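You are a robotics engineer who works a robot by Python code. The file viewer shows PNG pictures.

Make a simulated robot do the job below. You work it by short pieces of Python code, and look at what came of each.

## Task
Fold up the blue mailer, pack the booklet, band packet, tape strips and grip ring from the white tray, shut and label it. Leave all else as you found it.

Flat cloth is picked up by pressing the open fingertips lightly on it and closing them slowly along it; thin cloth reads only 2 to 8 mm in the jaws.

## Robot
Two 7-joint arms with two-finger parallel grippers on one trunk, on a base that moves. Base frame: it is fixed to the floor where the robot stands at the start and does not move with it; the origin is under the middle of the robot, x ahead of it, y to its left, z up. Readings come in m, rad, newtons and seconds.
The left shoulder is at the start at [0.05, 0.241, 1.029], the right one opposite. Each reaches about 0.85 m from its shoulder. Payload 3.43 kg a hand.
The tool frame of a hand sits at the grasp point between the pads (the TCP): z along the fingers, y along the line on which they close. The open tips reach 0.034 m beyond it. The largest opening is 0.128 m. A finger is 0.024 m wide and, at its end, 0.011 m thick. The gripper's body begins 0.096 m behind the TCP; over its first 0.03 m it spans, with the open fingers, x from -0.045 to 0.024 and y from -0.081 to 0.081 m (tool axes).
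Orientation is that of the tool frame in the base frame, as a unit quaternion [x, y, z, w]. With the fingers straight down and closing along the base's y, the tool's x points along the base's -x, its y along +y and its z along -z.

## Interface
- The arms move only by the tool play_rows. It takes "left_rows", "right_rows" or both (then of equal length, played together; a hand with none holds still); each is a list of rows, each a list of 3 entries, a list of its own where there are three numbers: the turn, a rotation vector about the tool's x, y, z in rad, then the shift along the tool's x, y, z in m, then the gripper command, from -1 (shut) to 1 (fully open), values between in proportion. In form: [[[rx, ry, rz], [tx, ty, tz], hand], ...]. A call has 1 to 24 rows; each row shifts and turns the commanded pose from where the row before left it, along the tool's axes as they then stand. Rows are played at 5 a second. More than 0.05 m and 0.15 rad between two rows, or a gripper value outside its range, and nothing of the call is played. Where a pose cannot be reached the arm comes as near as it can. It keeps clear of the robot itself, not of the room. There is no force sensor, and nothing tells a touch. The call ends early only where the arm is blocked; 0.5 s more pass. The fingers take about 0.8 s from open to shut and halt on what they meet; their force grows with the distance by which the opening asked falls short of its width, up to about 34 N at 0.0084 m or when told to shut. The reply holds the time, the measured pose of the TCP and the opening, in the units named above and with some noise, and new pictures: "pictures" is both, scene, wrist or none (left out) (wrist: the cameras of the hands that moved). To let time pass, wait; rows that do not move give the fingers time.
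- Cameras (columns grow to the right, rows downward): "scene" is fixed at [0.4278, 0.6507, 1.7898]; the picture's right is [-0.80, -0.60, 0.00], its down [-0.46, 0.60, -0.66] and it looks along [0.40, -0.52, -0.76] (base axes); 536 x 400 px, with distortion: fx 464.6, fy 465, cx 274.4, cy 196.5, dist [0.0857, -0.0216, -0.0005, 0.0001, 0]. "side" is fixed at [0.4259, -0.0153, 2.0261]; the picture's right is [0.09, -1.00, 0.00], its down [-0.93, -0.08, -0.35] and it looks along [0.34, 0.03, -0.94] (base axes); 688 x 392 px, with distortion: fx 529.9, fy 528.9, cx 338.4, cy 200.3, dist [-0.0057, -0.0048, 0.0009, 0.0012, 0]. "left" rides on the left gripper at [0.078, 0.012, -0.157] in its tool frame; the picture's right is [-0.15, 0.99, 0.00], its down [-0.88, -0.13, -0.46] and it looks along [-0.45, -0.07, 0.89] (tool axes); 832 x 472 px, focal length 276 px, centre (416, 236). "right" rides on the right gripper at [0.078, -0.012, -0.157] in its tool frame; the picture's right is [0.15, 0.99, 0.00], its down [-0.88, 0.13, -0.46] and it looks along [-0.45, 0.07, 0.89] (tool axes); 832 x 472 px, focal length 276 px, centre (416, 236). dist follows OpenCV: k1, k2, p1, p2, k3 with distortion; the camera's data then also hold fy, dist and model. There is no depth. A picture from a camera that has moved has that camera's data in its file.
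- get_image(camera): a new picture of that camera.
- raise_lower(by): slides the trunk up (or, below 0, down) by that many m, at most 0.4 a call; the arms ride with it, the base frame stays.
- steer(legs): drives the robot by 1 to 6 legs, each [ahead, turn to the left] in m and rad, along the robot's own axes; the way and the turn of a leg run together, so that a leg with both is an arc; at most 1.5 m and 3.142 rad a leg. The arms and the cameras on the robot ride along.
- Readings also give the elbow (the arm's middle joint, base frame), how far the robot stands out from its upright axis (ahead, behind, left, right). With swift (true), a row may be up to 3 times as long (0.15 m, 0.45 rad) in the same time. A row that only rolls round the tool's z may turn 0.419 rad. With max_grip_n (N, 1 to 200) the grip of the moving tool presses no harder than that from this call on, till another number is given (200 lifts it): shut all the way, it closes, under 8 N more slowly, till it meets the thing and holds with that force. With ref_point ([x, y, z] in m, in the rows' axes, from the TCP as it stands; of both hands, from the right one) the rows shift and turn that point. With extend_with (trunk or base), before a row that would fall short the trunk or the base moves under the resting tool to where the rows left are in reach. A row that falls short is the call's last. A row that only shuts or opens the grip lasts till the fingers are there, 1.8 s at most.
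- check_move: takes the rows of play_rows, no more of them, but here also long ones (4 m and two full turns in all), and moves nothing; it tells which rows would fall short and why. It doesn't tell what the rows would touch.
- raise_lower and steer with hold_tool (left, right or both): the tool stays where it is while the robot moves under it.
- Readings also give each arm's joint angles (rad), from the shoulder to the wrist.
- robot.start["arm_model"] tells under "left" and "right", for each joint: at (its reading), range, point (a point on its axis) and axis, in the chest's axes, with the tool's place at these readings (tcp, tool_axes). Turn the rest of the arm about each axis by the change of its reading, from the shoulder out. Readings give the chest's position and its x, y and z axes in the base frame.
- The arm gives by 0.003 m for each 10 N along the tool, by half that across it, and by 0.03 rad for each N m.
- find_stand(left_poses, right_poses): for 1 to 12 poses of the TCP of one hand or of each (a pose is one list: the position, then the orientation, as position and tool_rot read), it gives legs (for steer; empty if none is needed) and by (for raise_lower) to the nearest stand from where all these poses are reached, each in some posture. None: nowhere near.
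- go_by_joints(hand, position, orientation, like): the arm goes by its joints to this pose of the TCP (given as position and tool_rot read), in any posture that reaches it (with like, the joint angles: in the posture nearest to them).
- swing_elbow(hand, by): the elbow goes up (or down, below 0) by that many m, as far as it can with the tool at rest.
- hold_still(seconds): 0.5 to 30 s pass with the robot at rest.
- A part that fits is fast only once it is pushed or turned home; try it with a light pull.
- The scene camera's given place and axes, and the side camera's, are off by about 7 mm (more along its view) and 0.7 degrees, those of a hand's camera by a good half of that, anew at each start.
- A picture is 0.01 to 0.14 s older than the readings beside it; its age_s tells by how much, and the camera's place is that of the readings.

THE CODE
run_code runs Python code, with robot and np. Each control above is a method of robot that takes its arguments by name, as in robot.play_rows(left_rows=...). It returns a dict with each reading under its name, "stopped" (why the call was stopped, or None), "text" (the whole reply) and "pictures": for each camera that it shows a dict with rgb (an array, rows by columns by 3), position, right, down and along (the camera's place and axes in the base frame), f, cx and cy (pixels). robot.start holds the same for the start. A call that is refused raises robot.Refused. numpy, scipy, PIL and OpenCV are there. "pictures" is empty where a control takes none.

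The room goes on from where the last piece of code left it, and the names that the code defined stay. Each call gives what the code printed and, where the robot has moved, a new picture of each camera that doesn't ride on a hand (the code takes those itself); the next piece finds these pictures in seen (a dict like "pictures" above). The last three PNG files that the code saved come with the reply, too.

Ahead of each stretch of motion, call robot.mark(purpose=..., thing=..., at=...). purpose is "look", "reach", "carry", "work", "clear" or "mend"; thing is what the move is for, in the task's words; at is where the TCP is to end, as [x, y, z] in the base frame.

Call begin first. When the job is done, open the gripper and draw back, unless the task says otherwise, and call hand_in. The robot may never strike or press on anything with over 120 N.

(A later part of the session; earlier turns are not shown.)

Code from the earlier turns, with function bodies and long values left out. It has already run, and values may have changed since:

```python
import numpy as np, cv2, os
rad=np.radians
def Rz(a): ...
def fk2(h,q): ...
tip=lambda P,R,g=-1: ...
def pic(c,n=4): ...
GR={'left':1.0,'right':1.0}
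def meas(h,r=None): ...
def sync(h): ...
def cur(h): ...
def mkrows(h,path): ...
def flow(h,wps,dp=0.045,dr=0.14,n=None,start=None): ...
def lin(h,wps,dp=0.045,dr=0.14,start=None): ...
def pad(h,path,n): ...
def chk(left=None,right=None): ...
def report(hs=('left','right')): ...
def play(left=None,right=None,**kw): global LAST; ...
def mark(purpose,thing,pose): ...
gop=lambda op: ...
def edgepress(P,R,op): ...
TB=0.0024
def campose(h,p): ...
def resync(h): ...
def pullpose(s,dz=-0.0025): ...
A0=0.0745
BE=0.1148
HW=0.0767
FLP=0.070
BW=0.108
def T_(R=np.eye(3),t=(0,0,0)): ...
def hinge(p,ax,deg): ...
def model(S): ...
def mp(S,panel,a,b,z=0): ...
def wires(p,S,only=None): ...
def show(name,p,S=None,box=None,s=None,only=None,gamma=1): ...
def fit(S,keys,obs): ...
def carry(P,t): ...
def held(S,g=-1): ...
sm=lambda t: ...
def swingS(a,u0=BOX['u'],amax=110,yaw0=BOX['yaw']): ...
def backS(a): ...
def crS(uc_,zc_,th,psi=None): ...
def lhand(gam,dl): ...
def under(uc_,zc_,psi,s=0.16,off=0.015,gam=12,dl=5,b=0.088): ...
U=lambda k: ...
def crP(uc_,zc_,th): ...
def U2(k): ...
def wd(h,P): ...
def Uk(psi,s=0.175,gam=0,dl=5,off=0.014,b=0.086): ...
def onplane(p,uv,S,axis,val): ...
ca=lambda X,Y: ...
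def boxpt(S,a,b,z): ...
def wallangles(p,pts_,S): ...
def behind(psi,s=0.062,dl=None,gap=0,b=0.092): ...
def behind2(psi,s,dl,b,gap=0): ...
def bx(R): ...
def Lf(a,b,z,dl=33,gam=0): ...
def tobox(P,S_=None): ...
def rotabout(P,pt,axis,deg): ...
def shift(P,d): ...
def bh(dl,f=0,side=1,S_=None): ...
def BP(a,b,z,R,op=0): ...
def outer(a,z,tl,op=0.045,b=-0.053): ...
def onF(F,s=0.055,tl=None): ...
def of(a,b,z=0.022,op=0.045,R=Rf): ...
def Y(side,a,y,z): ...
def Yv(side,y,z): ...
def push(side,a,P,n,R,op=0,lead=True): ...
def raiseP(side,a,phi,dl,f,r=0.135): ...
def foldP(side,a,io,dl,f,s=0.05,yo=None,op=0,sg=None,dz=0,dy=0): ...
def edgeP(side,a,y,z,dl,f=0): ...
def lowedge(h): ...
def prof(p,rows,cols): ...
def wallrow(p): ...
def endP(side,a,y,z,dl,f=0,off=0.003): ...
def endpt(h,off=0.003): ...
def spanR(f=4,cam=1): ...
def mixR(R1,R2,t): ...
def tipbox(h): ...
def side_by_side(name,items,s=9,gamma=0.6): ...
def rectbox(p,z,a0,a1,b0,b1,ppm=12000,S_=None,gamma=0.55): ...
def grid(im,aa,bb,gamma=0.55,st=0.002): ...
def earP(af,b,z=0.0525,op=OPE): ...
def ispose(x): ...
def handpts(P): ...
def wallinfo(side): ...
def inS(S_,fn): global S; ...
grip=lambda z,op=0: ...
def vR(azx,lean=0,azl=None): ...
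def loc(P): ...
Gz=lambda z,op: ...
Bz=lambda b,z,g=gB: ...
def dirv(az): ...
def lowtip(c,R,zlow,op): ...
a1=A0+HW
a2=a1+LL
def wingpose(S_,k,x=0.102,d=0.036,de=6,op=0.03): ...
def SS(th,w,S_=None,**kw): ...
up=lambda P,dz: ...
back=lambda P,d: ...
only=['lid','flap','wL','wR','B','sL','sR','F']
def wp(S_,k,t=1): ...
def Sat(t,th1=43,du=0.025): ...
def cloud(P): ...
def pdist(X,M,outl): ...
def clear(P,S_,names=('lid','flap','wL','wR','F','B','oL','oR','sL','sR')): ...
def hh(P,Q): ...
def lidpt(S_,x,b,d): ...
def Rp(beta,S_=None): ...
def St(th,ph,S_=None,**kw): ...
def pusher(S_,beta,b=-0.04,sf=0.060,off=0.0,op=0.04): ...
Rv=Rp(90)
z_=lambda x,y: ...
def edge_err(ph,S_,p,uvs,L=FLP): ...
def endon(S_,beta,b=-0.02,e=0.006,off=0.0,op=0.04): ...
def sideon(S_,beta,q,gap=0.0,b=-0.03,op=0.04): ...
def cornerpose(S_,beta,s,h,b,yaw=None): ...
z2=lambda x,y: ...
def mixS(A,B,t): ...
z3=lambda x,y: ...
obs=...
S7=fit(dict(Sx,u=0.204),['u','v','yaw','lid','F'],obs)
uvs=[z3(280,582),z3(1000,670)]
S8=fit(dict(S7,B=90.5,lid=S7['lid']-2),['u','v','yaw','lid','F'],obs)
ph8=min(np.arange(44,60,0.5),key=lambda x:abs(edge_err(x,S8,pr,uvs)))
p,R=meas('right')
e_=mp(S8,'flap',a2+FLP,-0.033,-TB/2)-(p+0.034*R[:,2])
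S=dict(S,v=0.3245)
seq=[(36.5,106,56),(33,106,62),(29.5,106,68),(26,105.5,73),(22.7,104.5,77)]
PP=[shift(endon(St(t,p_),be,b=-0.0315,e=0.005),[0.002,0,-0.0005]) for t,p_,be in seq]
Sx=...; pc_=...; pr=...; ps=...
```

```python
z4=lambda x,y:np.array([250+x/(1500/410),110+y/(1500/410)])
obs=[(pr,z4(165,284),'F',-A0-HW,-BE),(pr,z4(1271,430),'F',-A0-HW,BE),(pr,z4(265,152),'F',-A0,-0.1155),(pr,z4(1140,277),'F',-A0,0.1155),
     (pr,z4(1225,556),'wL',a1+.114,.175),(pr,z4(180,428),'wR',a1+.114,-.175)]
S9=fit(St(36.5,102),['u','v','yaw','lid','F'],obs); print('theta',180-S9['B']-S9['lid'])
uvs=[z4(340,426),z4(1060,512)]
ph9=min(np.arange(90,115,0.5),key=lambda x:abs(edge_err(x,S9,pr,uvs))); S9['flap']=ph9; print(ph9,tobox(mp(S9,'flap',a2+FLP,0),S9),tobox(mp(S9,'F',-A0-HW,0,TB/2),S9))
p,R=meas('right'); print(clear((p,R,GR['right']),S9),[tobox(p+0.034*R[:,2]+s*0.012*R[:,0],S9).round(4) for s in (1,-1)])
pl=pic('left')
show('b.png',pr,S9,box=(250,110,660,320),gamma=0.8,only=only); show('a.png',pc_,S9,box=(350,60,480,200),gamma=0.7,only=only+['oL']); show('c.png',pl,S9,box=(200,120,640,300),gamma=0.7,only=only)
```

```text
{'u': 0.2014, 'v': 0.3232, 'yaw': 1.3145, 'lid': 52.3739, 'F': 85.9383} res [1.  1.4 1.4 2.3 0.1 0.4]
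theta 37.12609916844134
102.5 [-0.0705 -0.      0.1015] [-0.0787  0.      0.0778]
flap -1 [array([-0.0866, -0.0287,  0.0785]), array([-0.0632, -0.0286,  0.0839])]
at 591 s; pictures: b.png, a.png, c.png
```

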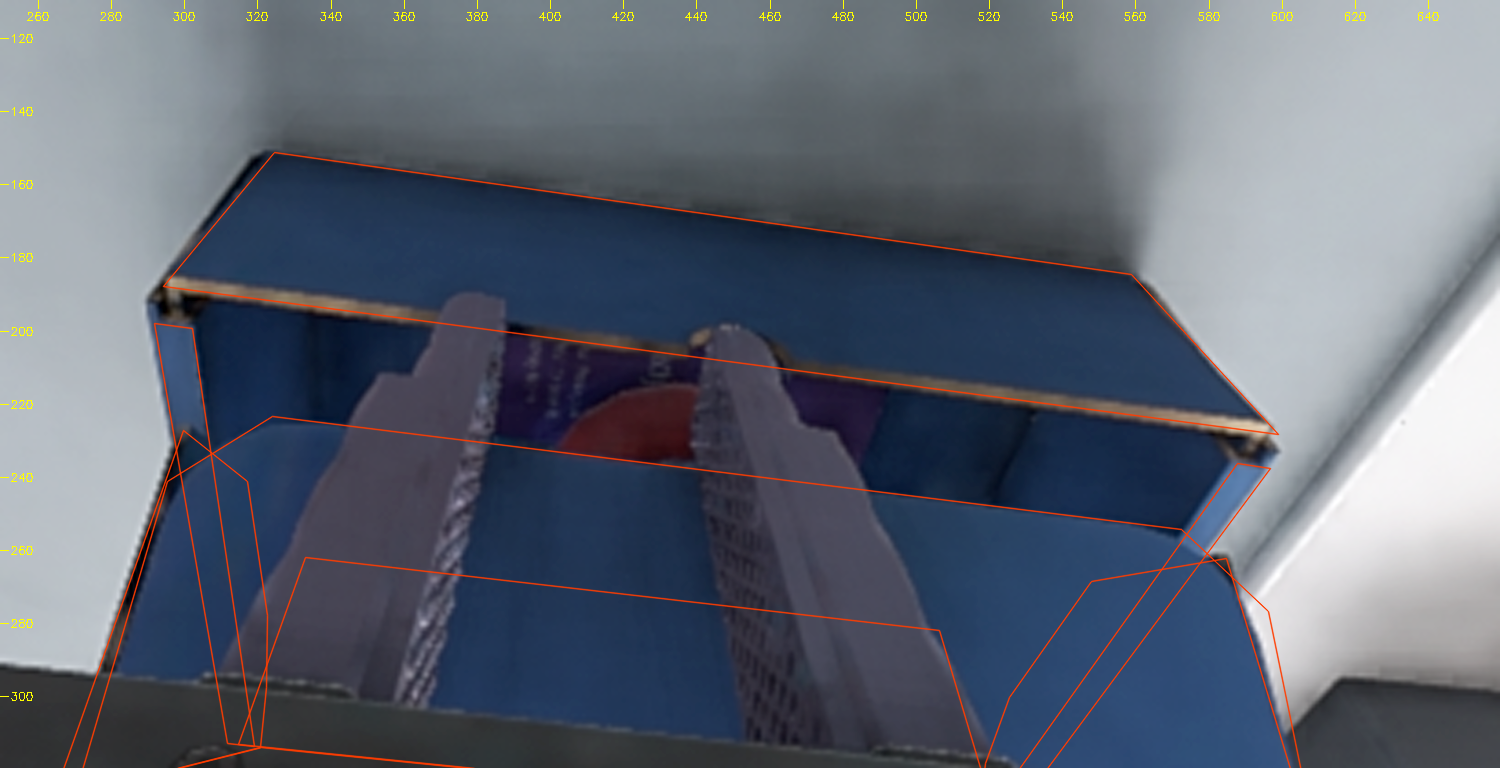

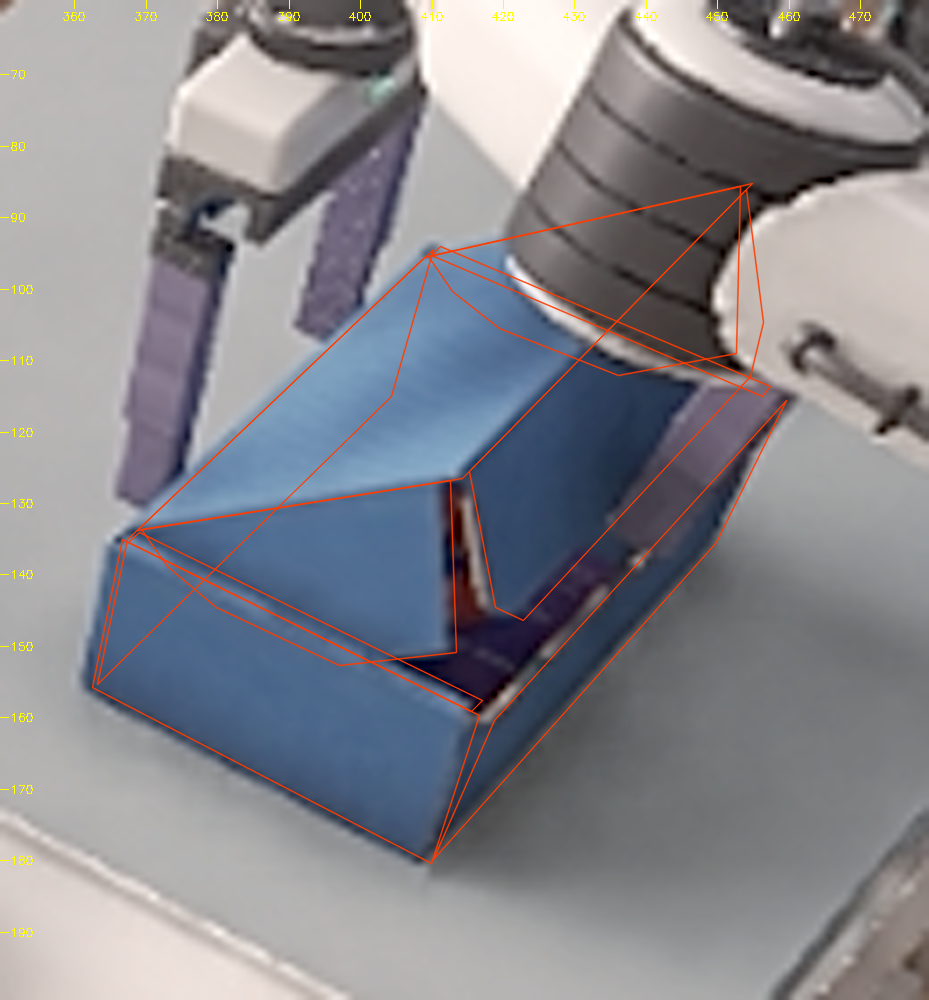

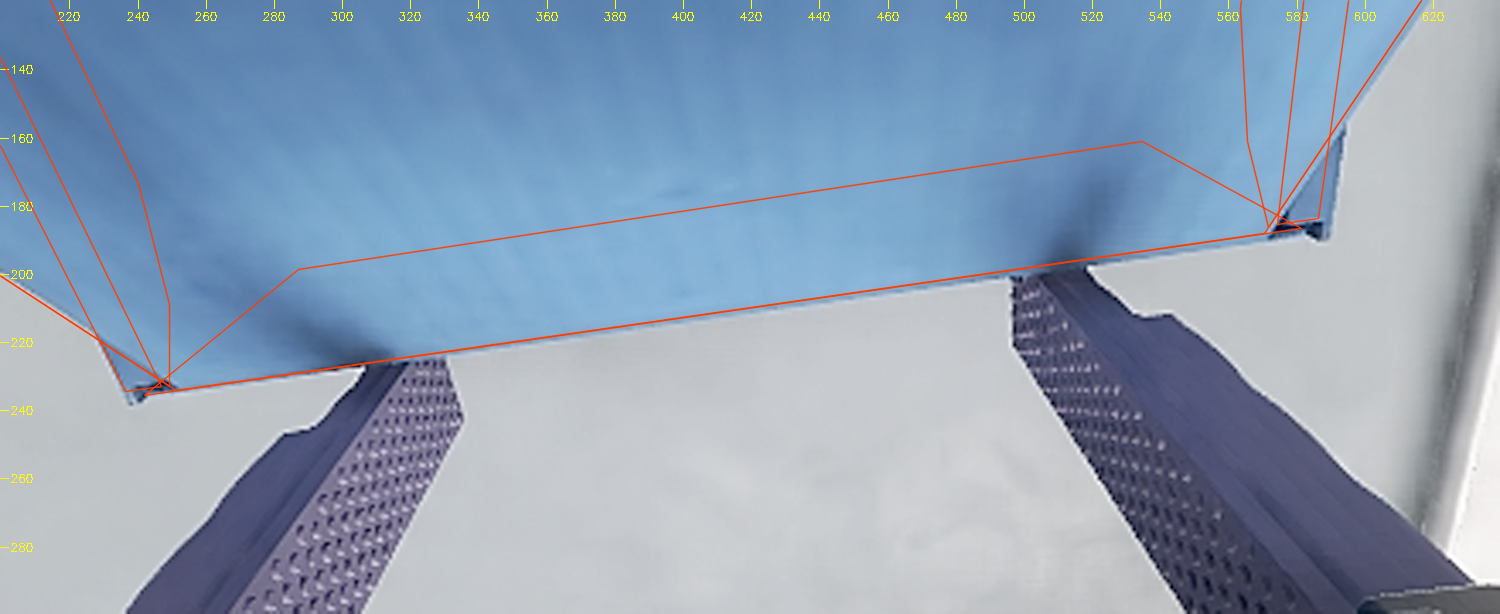

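```python
S=dict(S9,u=0.202,flap=103.5)
cR=cur('right'); dA=Rz(rad(S['yaw']))@[1,0,0]
D1=shift(cR,0.006*dA+[0,0,0.002]); D2=shift(cR,0.0122*dA+[0,0,0.0012]); D3=shift(cR,0.0125*dA+[0,0,-0.004]); D4=shift(cR,0.012*dA+[0,0,-0.011])
print(hh(D4,cur('left')))
mark('work','tuck flap of the blue mailer',D4)
if chk(right=[D1,D2,D3,D4]):
    play(right=[D1,D2,D2,D3,D4])
    p,R=meas('right'); print([tobox(p+0.034*R[:,2]+s*0.012*R[:,0]).round(4) for s in (1,-1)])
    Sx=St(37,110); pr=pic('right'); pc_=pic('scene')
    show('b.png',pr,Sx,box=(250,110,660,320),gamma=0.8,only=only); show('a.png',pc_,Sx,box=(350,60,480,200),gamma=0.7,only=only+['oL'])
```

```text
28
check(4 rows): every row is in reach
NOTE None ["right joints allow a turn about the tool's z of: [1.222, -4.538]"]
t 592.2 chest [-0.2767  0.3187  0.3558]
right tcp [0.1315 0.2926 0.1049] tip [0.1392 0.2929 0.0718] err mm [-1.4  1.3  2.6] rot [0.004 0.    0.004] open 0.0397 q [1.963, 0.276, -2.042, 1.983, 1.552, -1.114, 1.676]
[array([-0.0752, -0.0289,  0.0691]), array([-0.0518, -0.0289,  0.0745])]
at 592 s; pictures: scene, side, b.png, a.png
```

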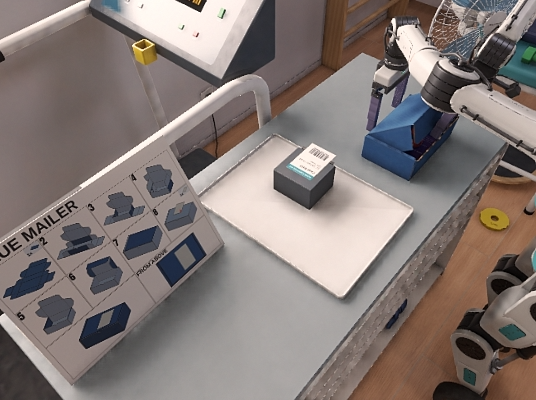

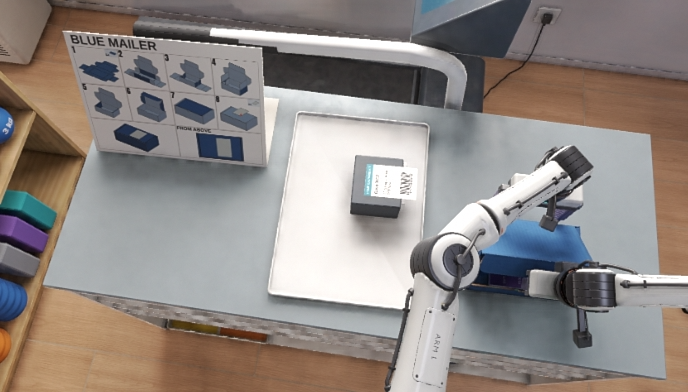

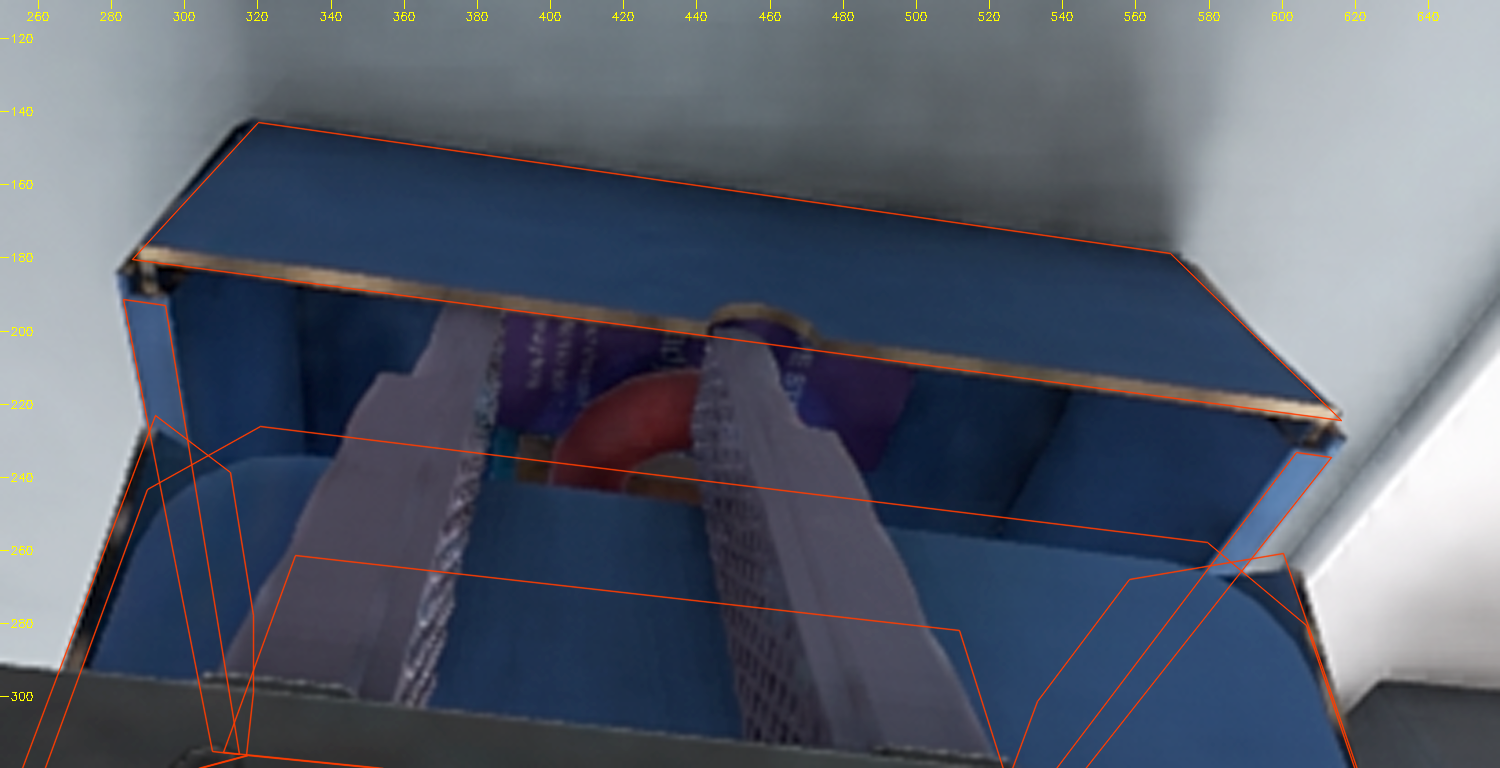

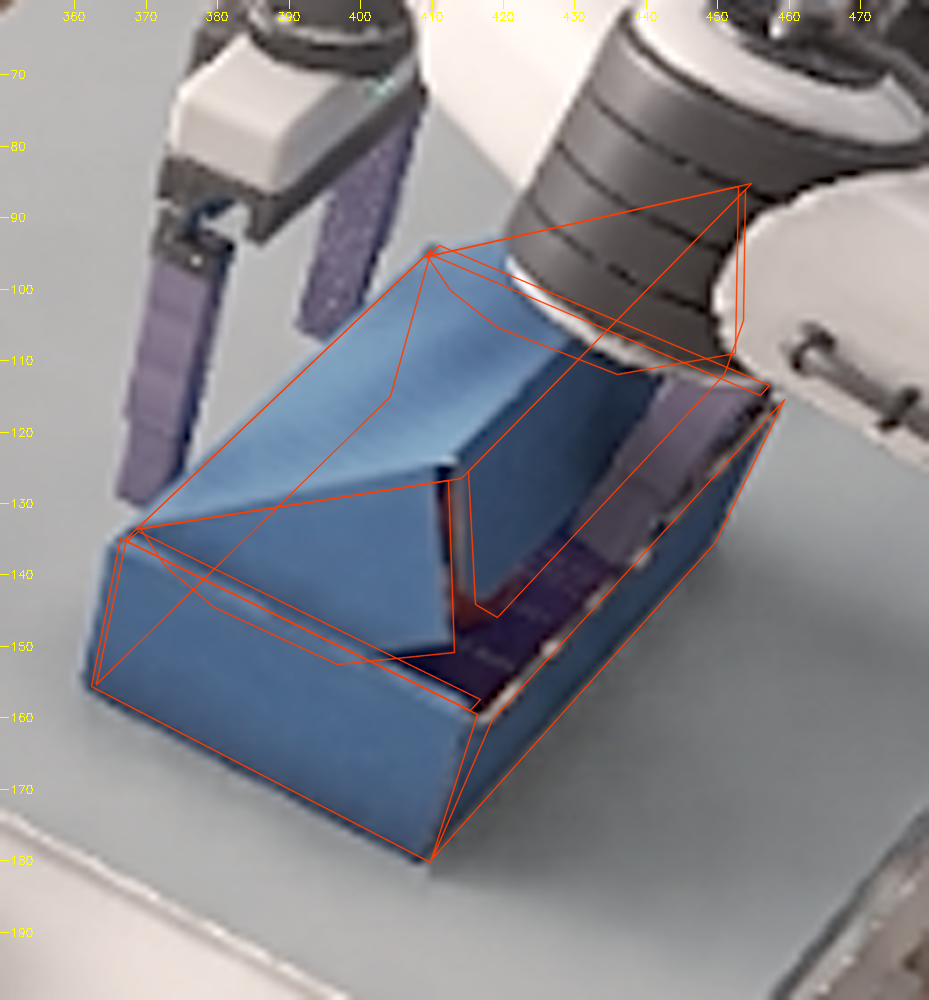

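```python
S=St(39.5,113,dict(S,u=0.203))
RLp=vR(90+S['yaw'],20)
def lidpress(S_,x,b,R,off=0.0):
    "closed fingertips with their lowest corner on the lid's outside at (x, b)"
    M=model(S_)['lid'][0]; n=-M[:3,2]
    cs=[sx*0.012*R[:,0]+sy*0.0105*R[:,1] for sx in (-1,1) for sy in (-1,1)]
    c=min(cs,key=lambda q:q@n+1e-4*(q@dA))
    return tip(mp(S_,'lid',a1+x,b,-TB/2-off)-c,R,-1)
LP=lidpress(S,0.098,0.068,RLp,off=0.014)
w=[tip(boxpt(S,0.094,0.01,0.10),Rv,gop(0.07)),tip(boxpt(S,0.085,0.04,0.145),mixR(Rv,RLp,0.4),gop(0.02)),tip(boxpt(S,0.05,0.062,0.165),mixR(Rv,RLp,0.85),-1),LP]
PL=flow('left',w,dp=0.03)
wide=lambda P,i:(P[0],P[1],max(P[2],gop(max(0,0.124-0.014*max(0,i-2)))))
print([clear(wide(p,i),S) for i,p in enumerate(PL)],[hh(wide(p,i),cur('right')) for i,p in enumerate(PL)])
print([hh(lidpress(St(t,110),0.098,0.068,RLp),cur('right')) for t in (38,30,20)])
ok=chk(left=PL+[lidpress(St(t,110),0.098,0.068,RLp) for t in (38,30,20)])
```

```text
['lid 7', 'lid 24', 'lid 28', 'lid 31', 'lid 32', 'lid 34', 'lid 35', 'lid 37', 'lid 38', 'lid 39', 'lid 38', 'lid 32', 'lid 14'] [40, 44, 50, 67, 69, 64, 62, 69, 68, 67, 65, 53, 38]
[31, 29, 28]
check(16 rows): every row is in reach
at 592 s; pictures: scene, side
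```

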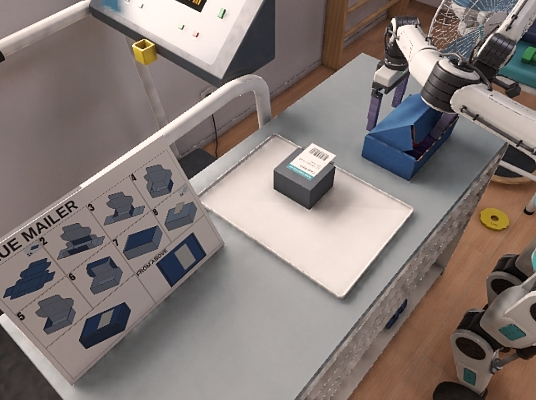

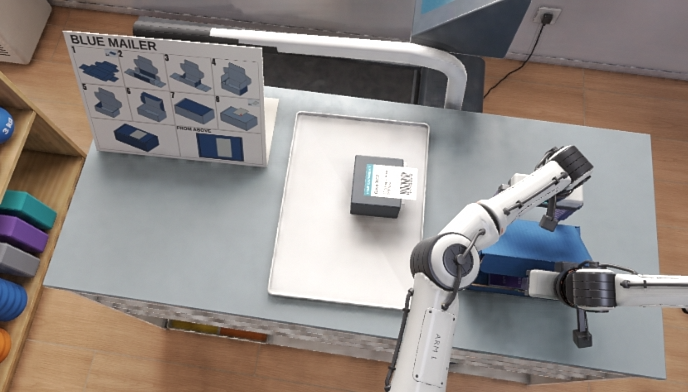

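```python
w=[tip(boxpt(S,0.102,0.003,0.068),Rv,-1),tip(boxpt(S,0.100,0.015,0.11),mixR(Rv,RLp,0.1),-1),tip(boxpt(S,0.085,0.04,0.15),mixR(Rv,RLp,0.45),-1),tip(boxpt(S,0.05,0.062,0.168),mixR(Rv,RLp,0.85),-1),lidpress(S,0.098,0.068,RLp,off=0.02)]
PL=flow('left',w,dp=0.03); PL=[(p[0],p[1],-1) for p in PL]
if chk(left=PL):
    mark('reach','lid of the blue mailer',LP); play(left=PL,max_grip_n=200)
    pr=pic('right'); pc_=pic('scene'); pl=pic('left')
    show('b.png',pr,S,box=(250,110,660,320),gamma=0.8,only=only); show('c.png',pl,S,gamma=0.7,only=only+['oL'])
```

```text
check(13 rows): every row is in reach
NOTE None ["left joints allow a turn about the tool's z of: [2.443, -4.014]"]
t 595.2 chest [-0.2768  0.3187  0.3566]
left tcp [0.2224 0.3925 0.1933] tip [0.2227 0.381  0.1613] err mm [-1.2  0.4  0.7] rot [ 0.005 -0.002 -0.008] open 0.0 q [1.719, 0.538, -1.599, 1.541, 1.885, -1.332, -0.592]
at 595 s; pictures: scene, side, b.png, c.png
```

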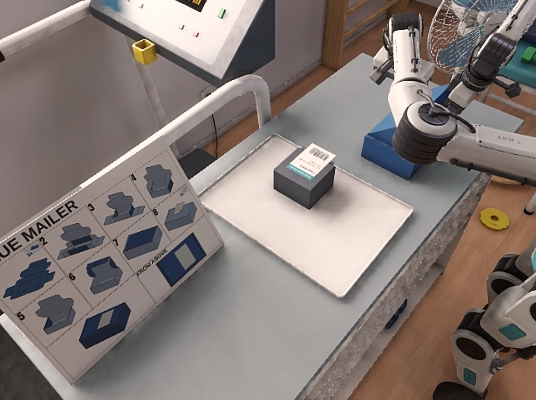

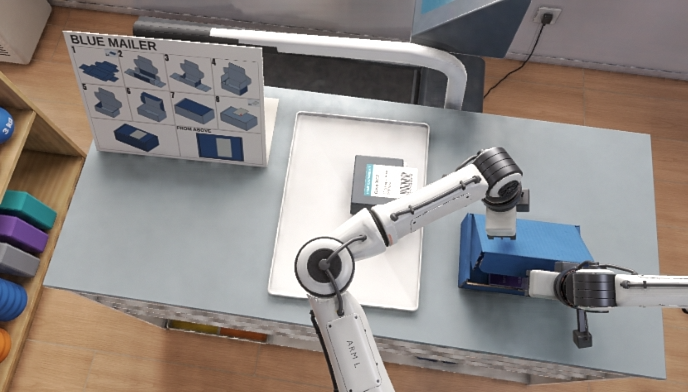

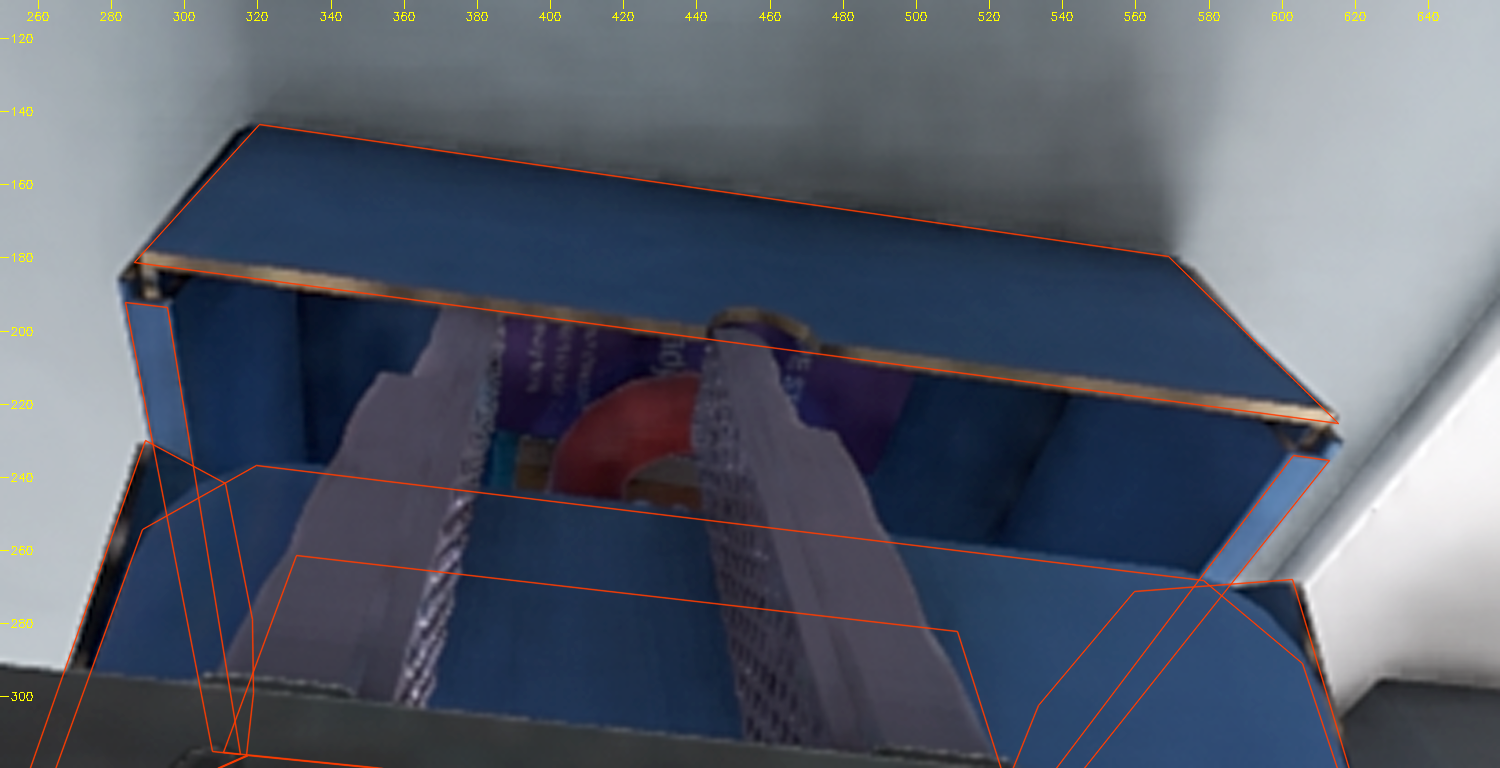

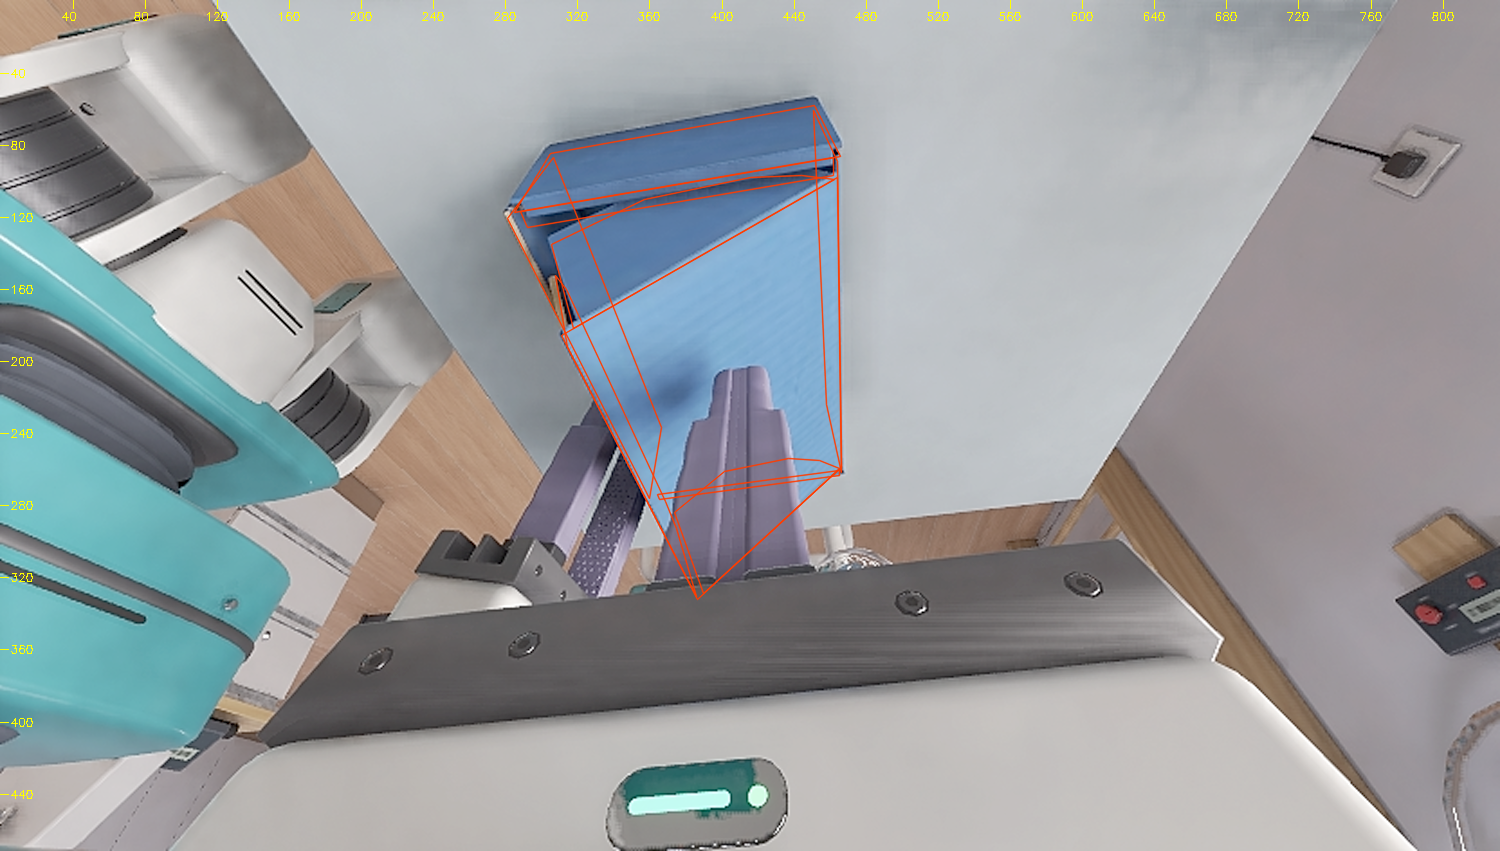

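```python
S=dict(S,v=0.325)
xL,bL=0.098,0.068
ths=[39,35.5,32,28.5,25,22,19.5,17,15]
PL=[lidpress(St(39.5,110),xL,bL,RLp,off=0.009)]+[lidpress(St(t,110),xL,bL,RLp,off=-0.001) for t in ths]
cR=cur('right'); mv=lambda f,z:shift(cR,-f*dA+[0,0,z])
PR=[cR]*5+[mv(0,0.006),mv(0.0005,0.013),mv(0.009,0.015),mv(0.020,0.017),mv(0.036,0.026)]
print([hh(a,b) for a,b in zip(PL,PR)])
if chk(left=PL,right=PR):
    mark('work','lid of the blue mailer',PL[-1]); play(left=PL,right=PR)
    Sx=St(16,93); pr=pic('right'); pl=pic('left')
    show('b.png',pr,Sx,box=(250,110,660,320),gamma=0.8,only=only); show('c.png',pl,Sx,box=(220,40,560,320),gamma=0.7,only=only+['oL'])
```

```text
[37, 32, 31, 32, 30, 30, 30, 30, 31, 34]
check(10 rows): every row is in reach
NOTE None ["left joints allow a turn about the tool's z of: [2.443, -4.014]", "right joints allow a turn about the tool's z of: [1.222, -4.712]"]
t 597.6 chest [-0.2768  0.3184  0.3563]
left tcp [0.1906 0.3935 0.1404] tip [0.1908 0.3818 0.1085] err mm [-0.6  0.4  0.9] rot [-0.004  0.001 -0.004] open 0.0 q [1.651, 0.604, -1.658, 1.707, 1.801, -1.208, -0.513]
right tcp [0.096  0.2921 0.1284] tip [0.1037 0.2925 0.0953] err mm [-1.   1.6  0.1] rot [ 0.006 -0.001  0.002] open 0.0393 q [2.025, 0.29, -1.983, 2.105, 1.587, -1.161, 1.77]
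at 598 s; pictures: scene, side, b.png, c.png
```

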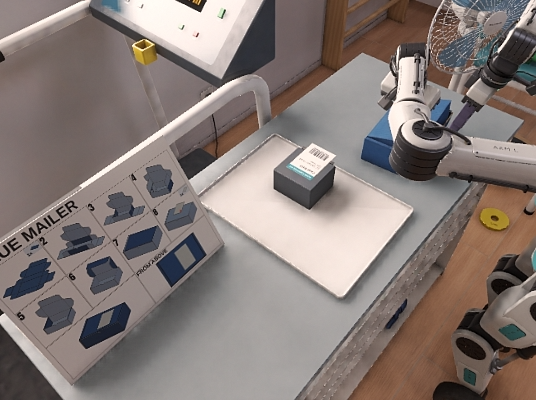

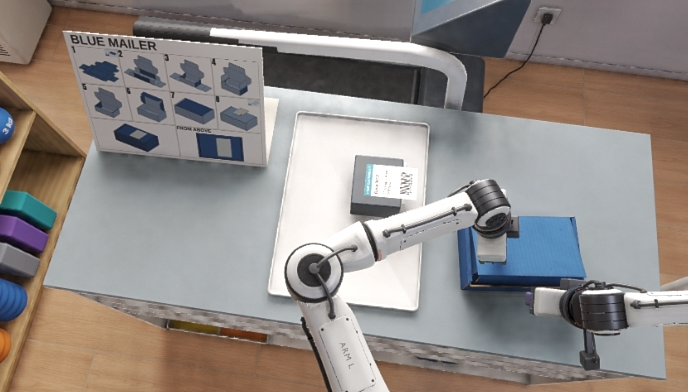

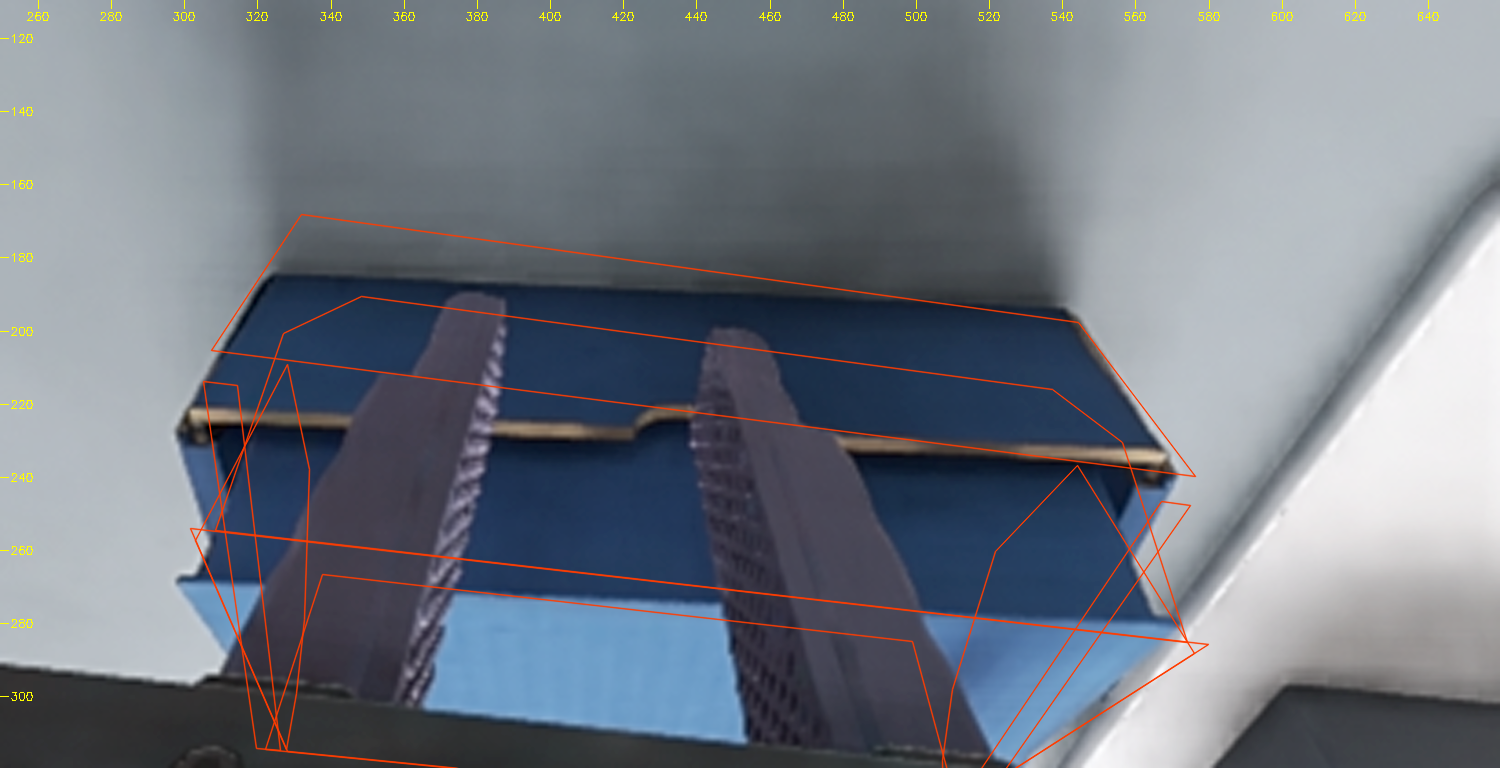

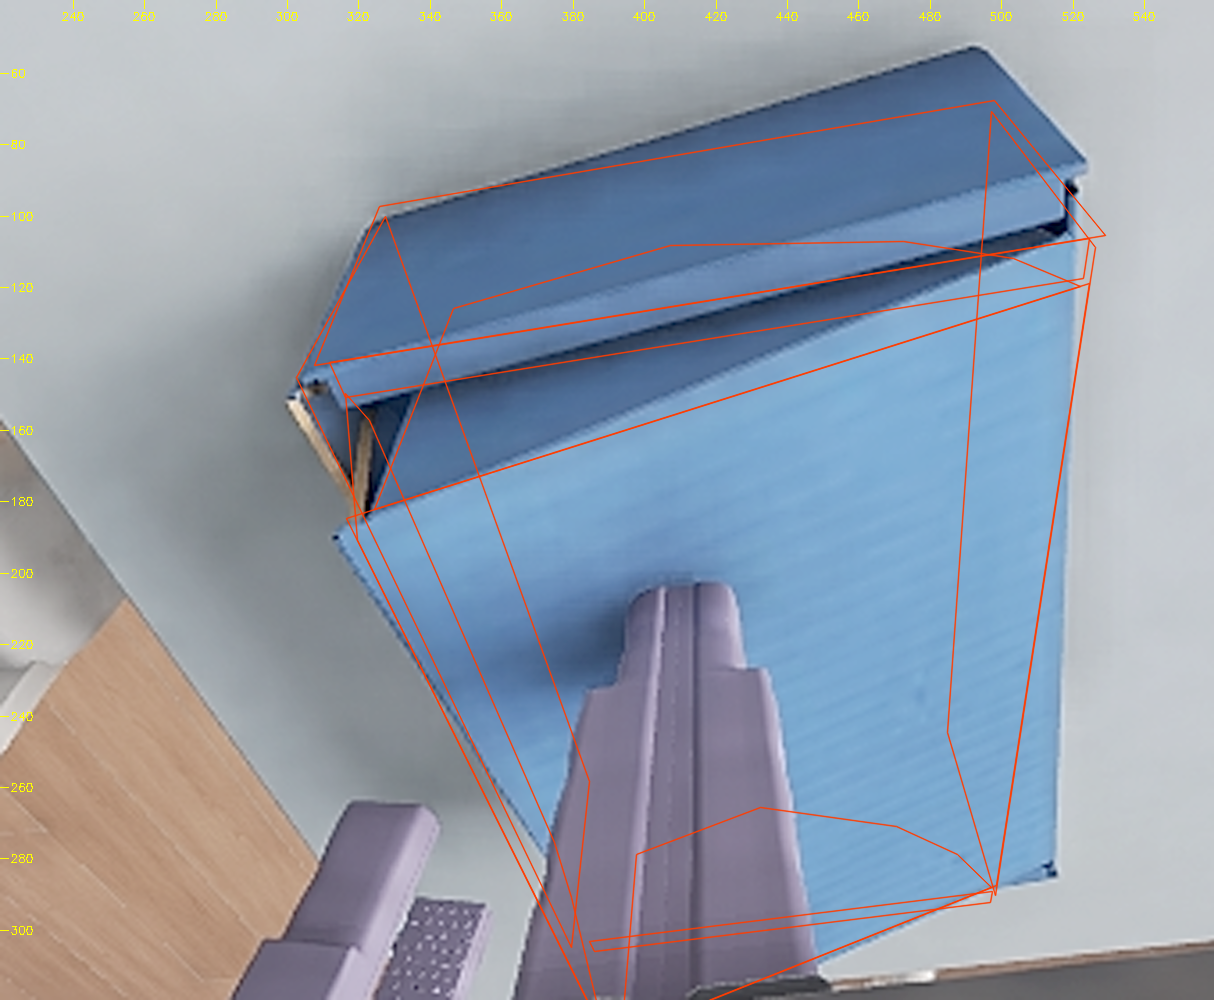

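```python
z5=lambda x,y:np.array([220+x/(1214/340),40+y/(1214/340)])
obs=[(pr,z4(188,414),'F',-A0-HW,-BE),(pr,z4(1167,459),'F',-A0-HW,BE),(pr,z4(275,275),'F',-A0,-0.1155),(pr,z4(1066,309),'F',-A0,0.1155),(pr,z4(178,581),'lid',a2,-BW),(pr,z4(1174,620),'lid',a2,BW),
     (pl,z5(335,539),'lid',a2,BW),(pl,z5(1068,233),'lid',a1,BW),(pl,z5(1055,866),'lid',a1,-BW),(pl,z5(290,401),'F',-A0-HW,BE)]
S10=fit(dict(Sx,yaw=7),['u','v','yaw','lid','F','B'],obs); print('theta',180-S10['B']-S10['lid'])
p,R=meas('left'); M=model(S10)['lid'][0]; print('L tips in lid',((p+0.034*R[:,2]-M[:3,3])@M[:3,:3]-[a1,0,0]).round(4), clear((p,R,-1),S10))
show('b.png',pr,S10,box=(250,110,660,320),gamma=0.8,only=only); show('c.png',pl,S10,box=(220,40,560,320),gamma=0.7,only=only+['oL'])
```

```text
{'u': 0.2114, 'v': 0.3267, 'yaw': 7.4842, 'lid': 74.0483, 'F': 85.4485, 'B': 90.9744} res [1.  1.2 1.7 1.2 0.6 2.9 1.1 1.6 1.5 3.5]
theta 14.977354678669954
L tips in lid [ 0.0914  0.0573 -0.0072] lid -0
at 598 s; pictures: b.png, c.png
```

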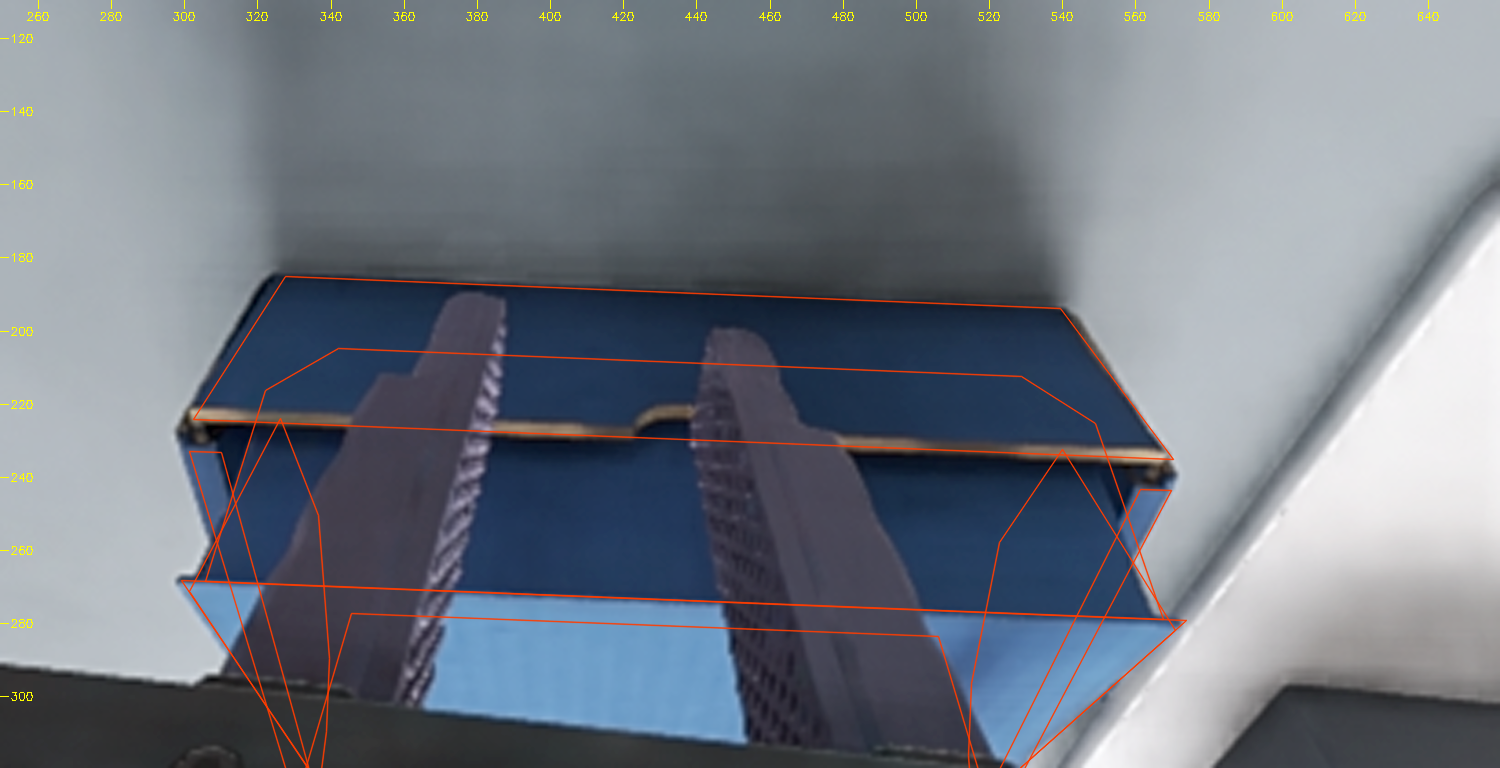

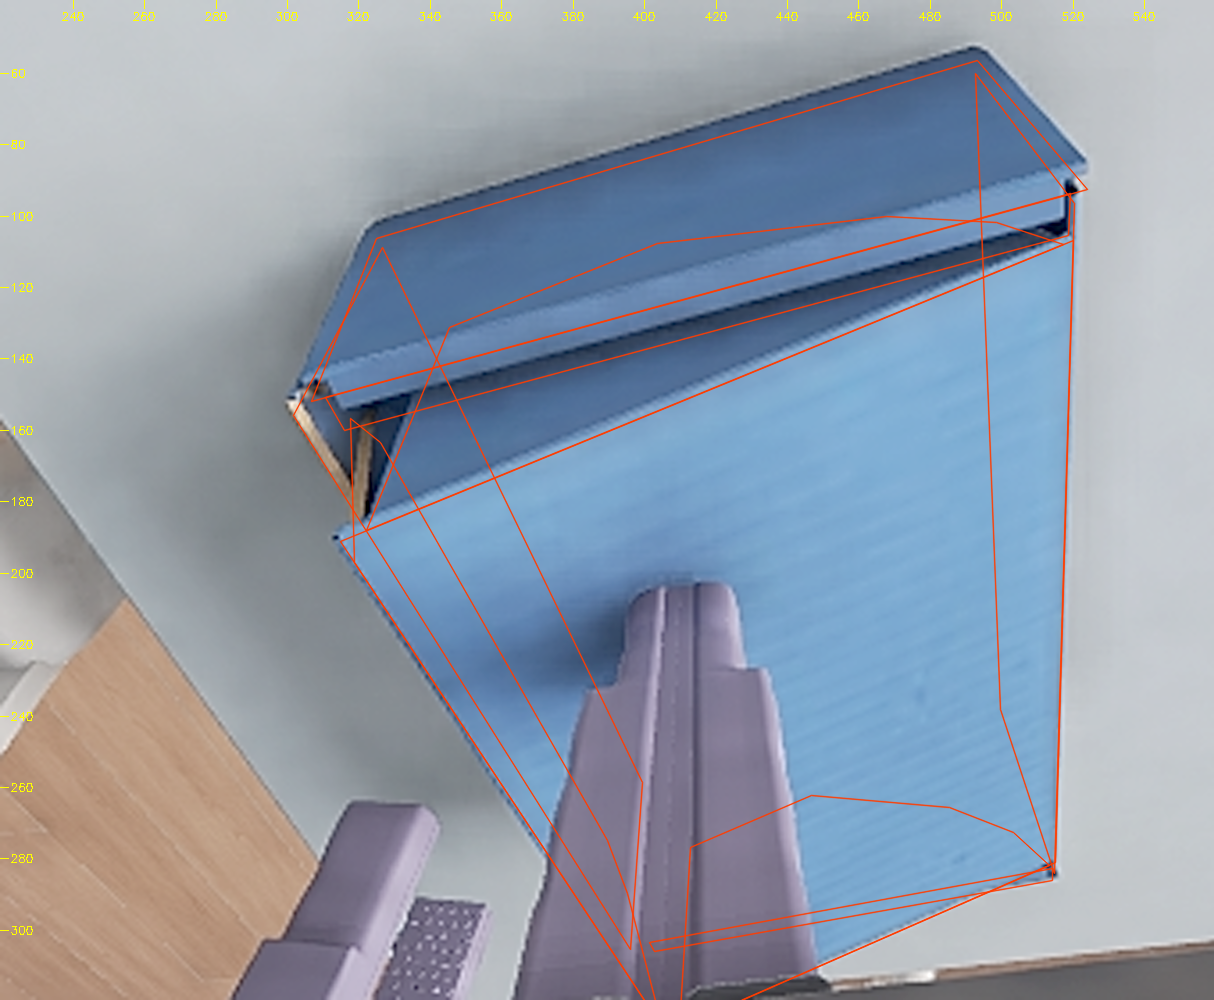

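```python
S=S10
cL=cur('left'); hp=mp(S,'lid',a1,0); ax=Rz(rad(S['yaw']))@[0,-1,0]
M=model(S)['lid'][0]; n=-M[:3,2]; R=cL[1]
cs=[sx*0.012*R[:,0]+sy*0.0105*R[:,1] for sx in (-1,1) for sy in (-1,1)]; c=min(cs,key=lambda q:q@n); c0=cL[0]+0.034*R[:,2]+c
def at(th):
    q=rotabout((c0,R,-1),hp,ax,15-th)[0]; return (cL[0]+q-c0,R,-1)
PL=[at(t) for t in (12,9,6,3.5,1.5,0,-0.7)]
print([round(float((p[0]+0.034*R[:,2]+c)[2]),4) for p in PL], hp)
if chk(left=PL):
    mark('work','lid of the blue mailer',PL[-1]); play(left=PL)
    Sx=St(0,92); pr=pic('right'); pl=pic('left')
    show('b.png',pr,Sx,box=(250,110,660,320),gamma=0.8,only=only); show('c.png',pl,None,box=(220,60,580,340),gamma=0.7)
```

```text
[0.0984, 0.0934, 0.0883, 0.084, 0.0806, 0.078, 0.0768] [0.284  0.3362 0.0779]
check(7 rows): every row is in reach
NOTE None ["left joints allow a turn about the tool's z of: [2.443, -4.014]"]
t 599.3 chest [-0.277   0.3186  0.3563]
left tcp [0.1872 0.3922 0.1125] tip [0.1873 0.3806 0.0806] err mm [-0.7 -0.4 -0.3] rot [-0.001  0.001 -0.004] open 0.0 q [1.602, 0.607, -1.681, 1.723, 1.751, -1.166, -0.504]
at 599 s; pictures: scene, side, b.png, c.png
```

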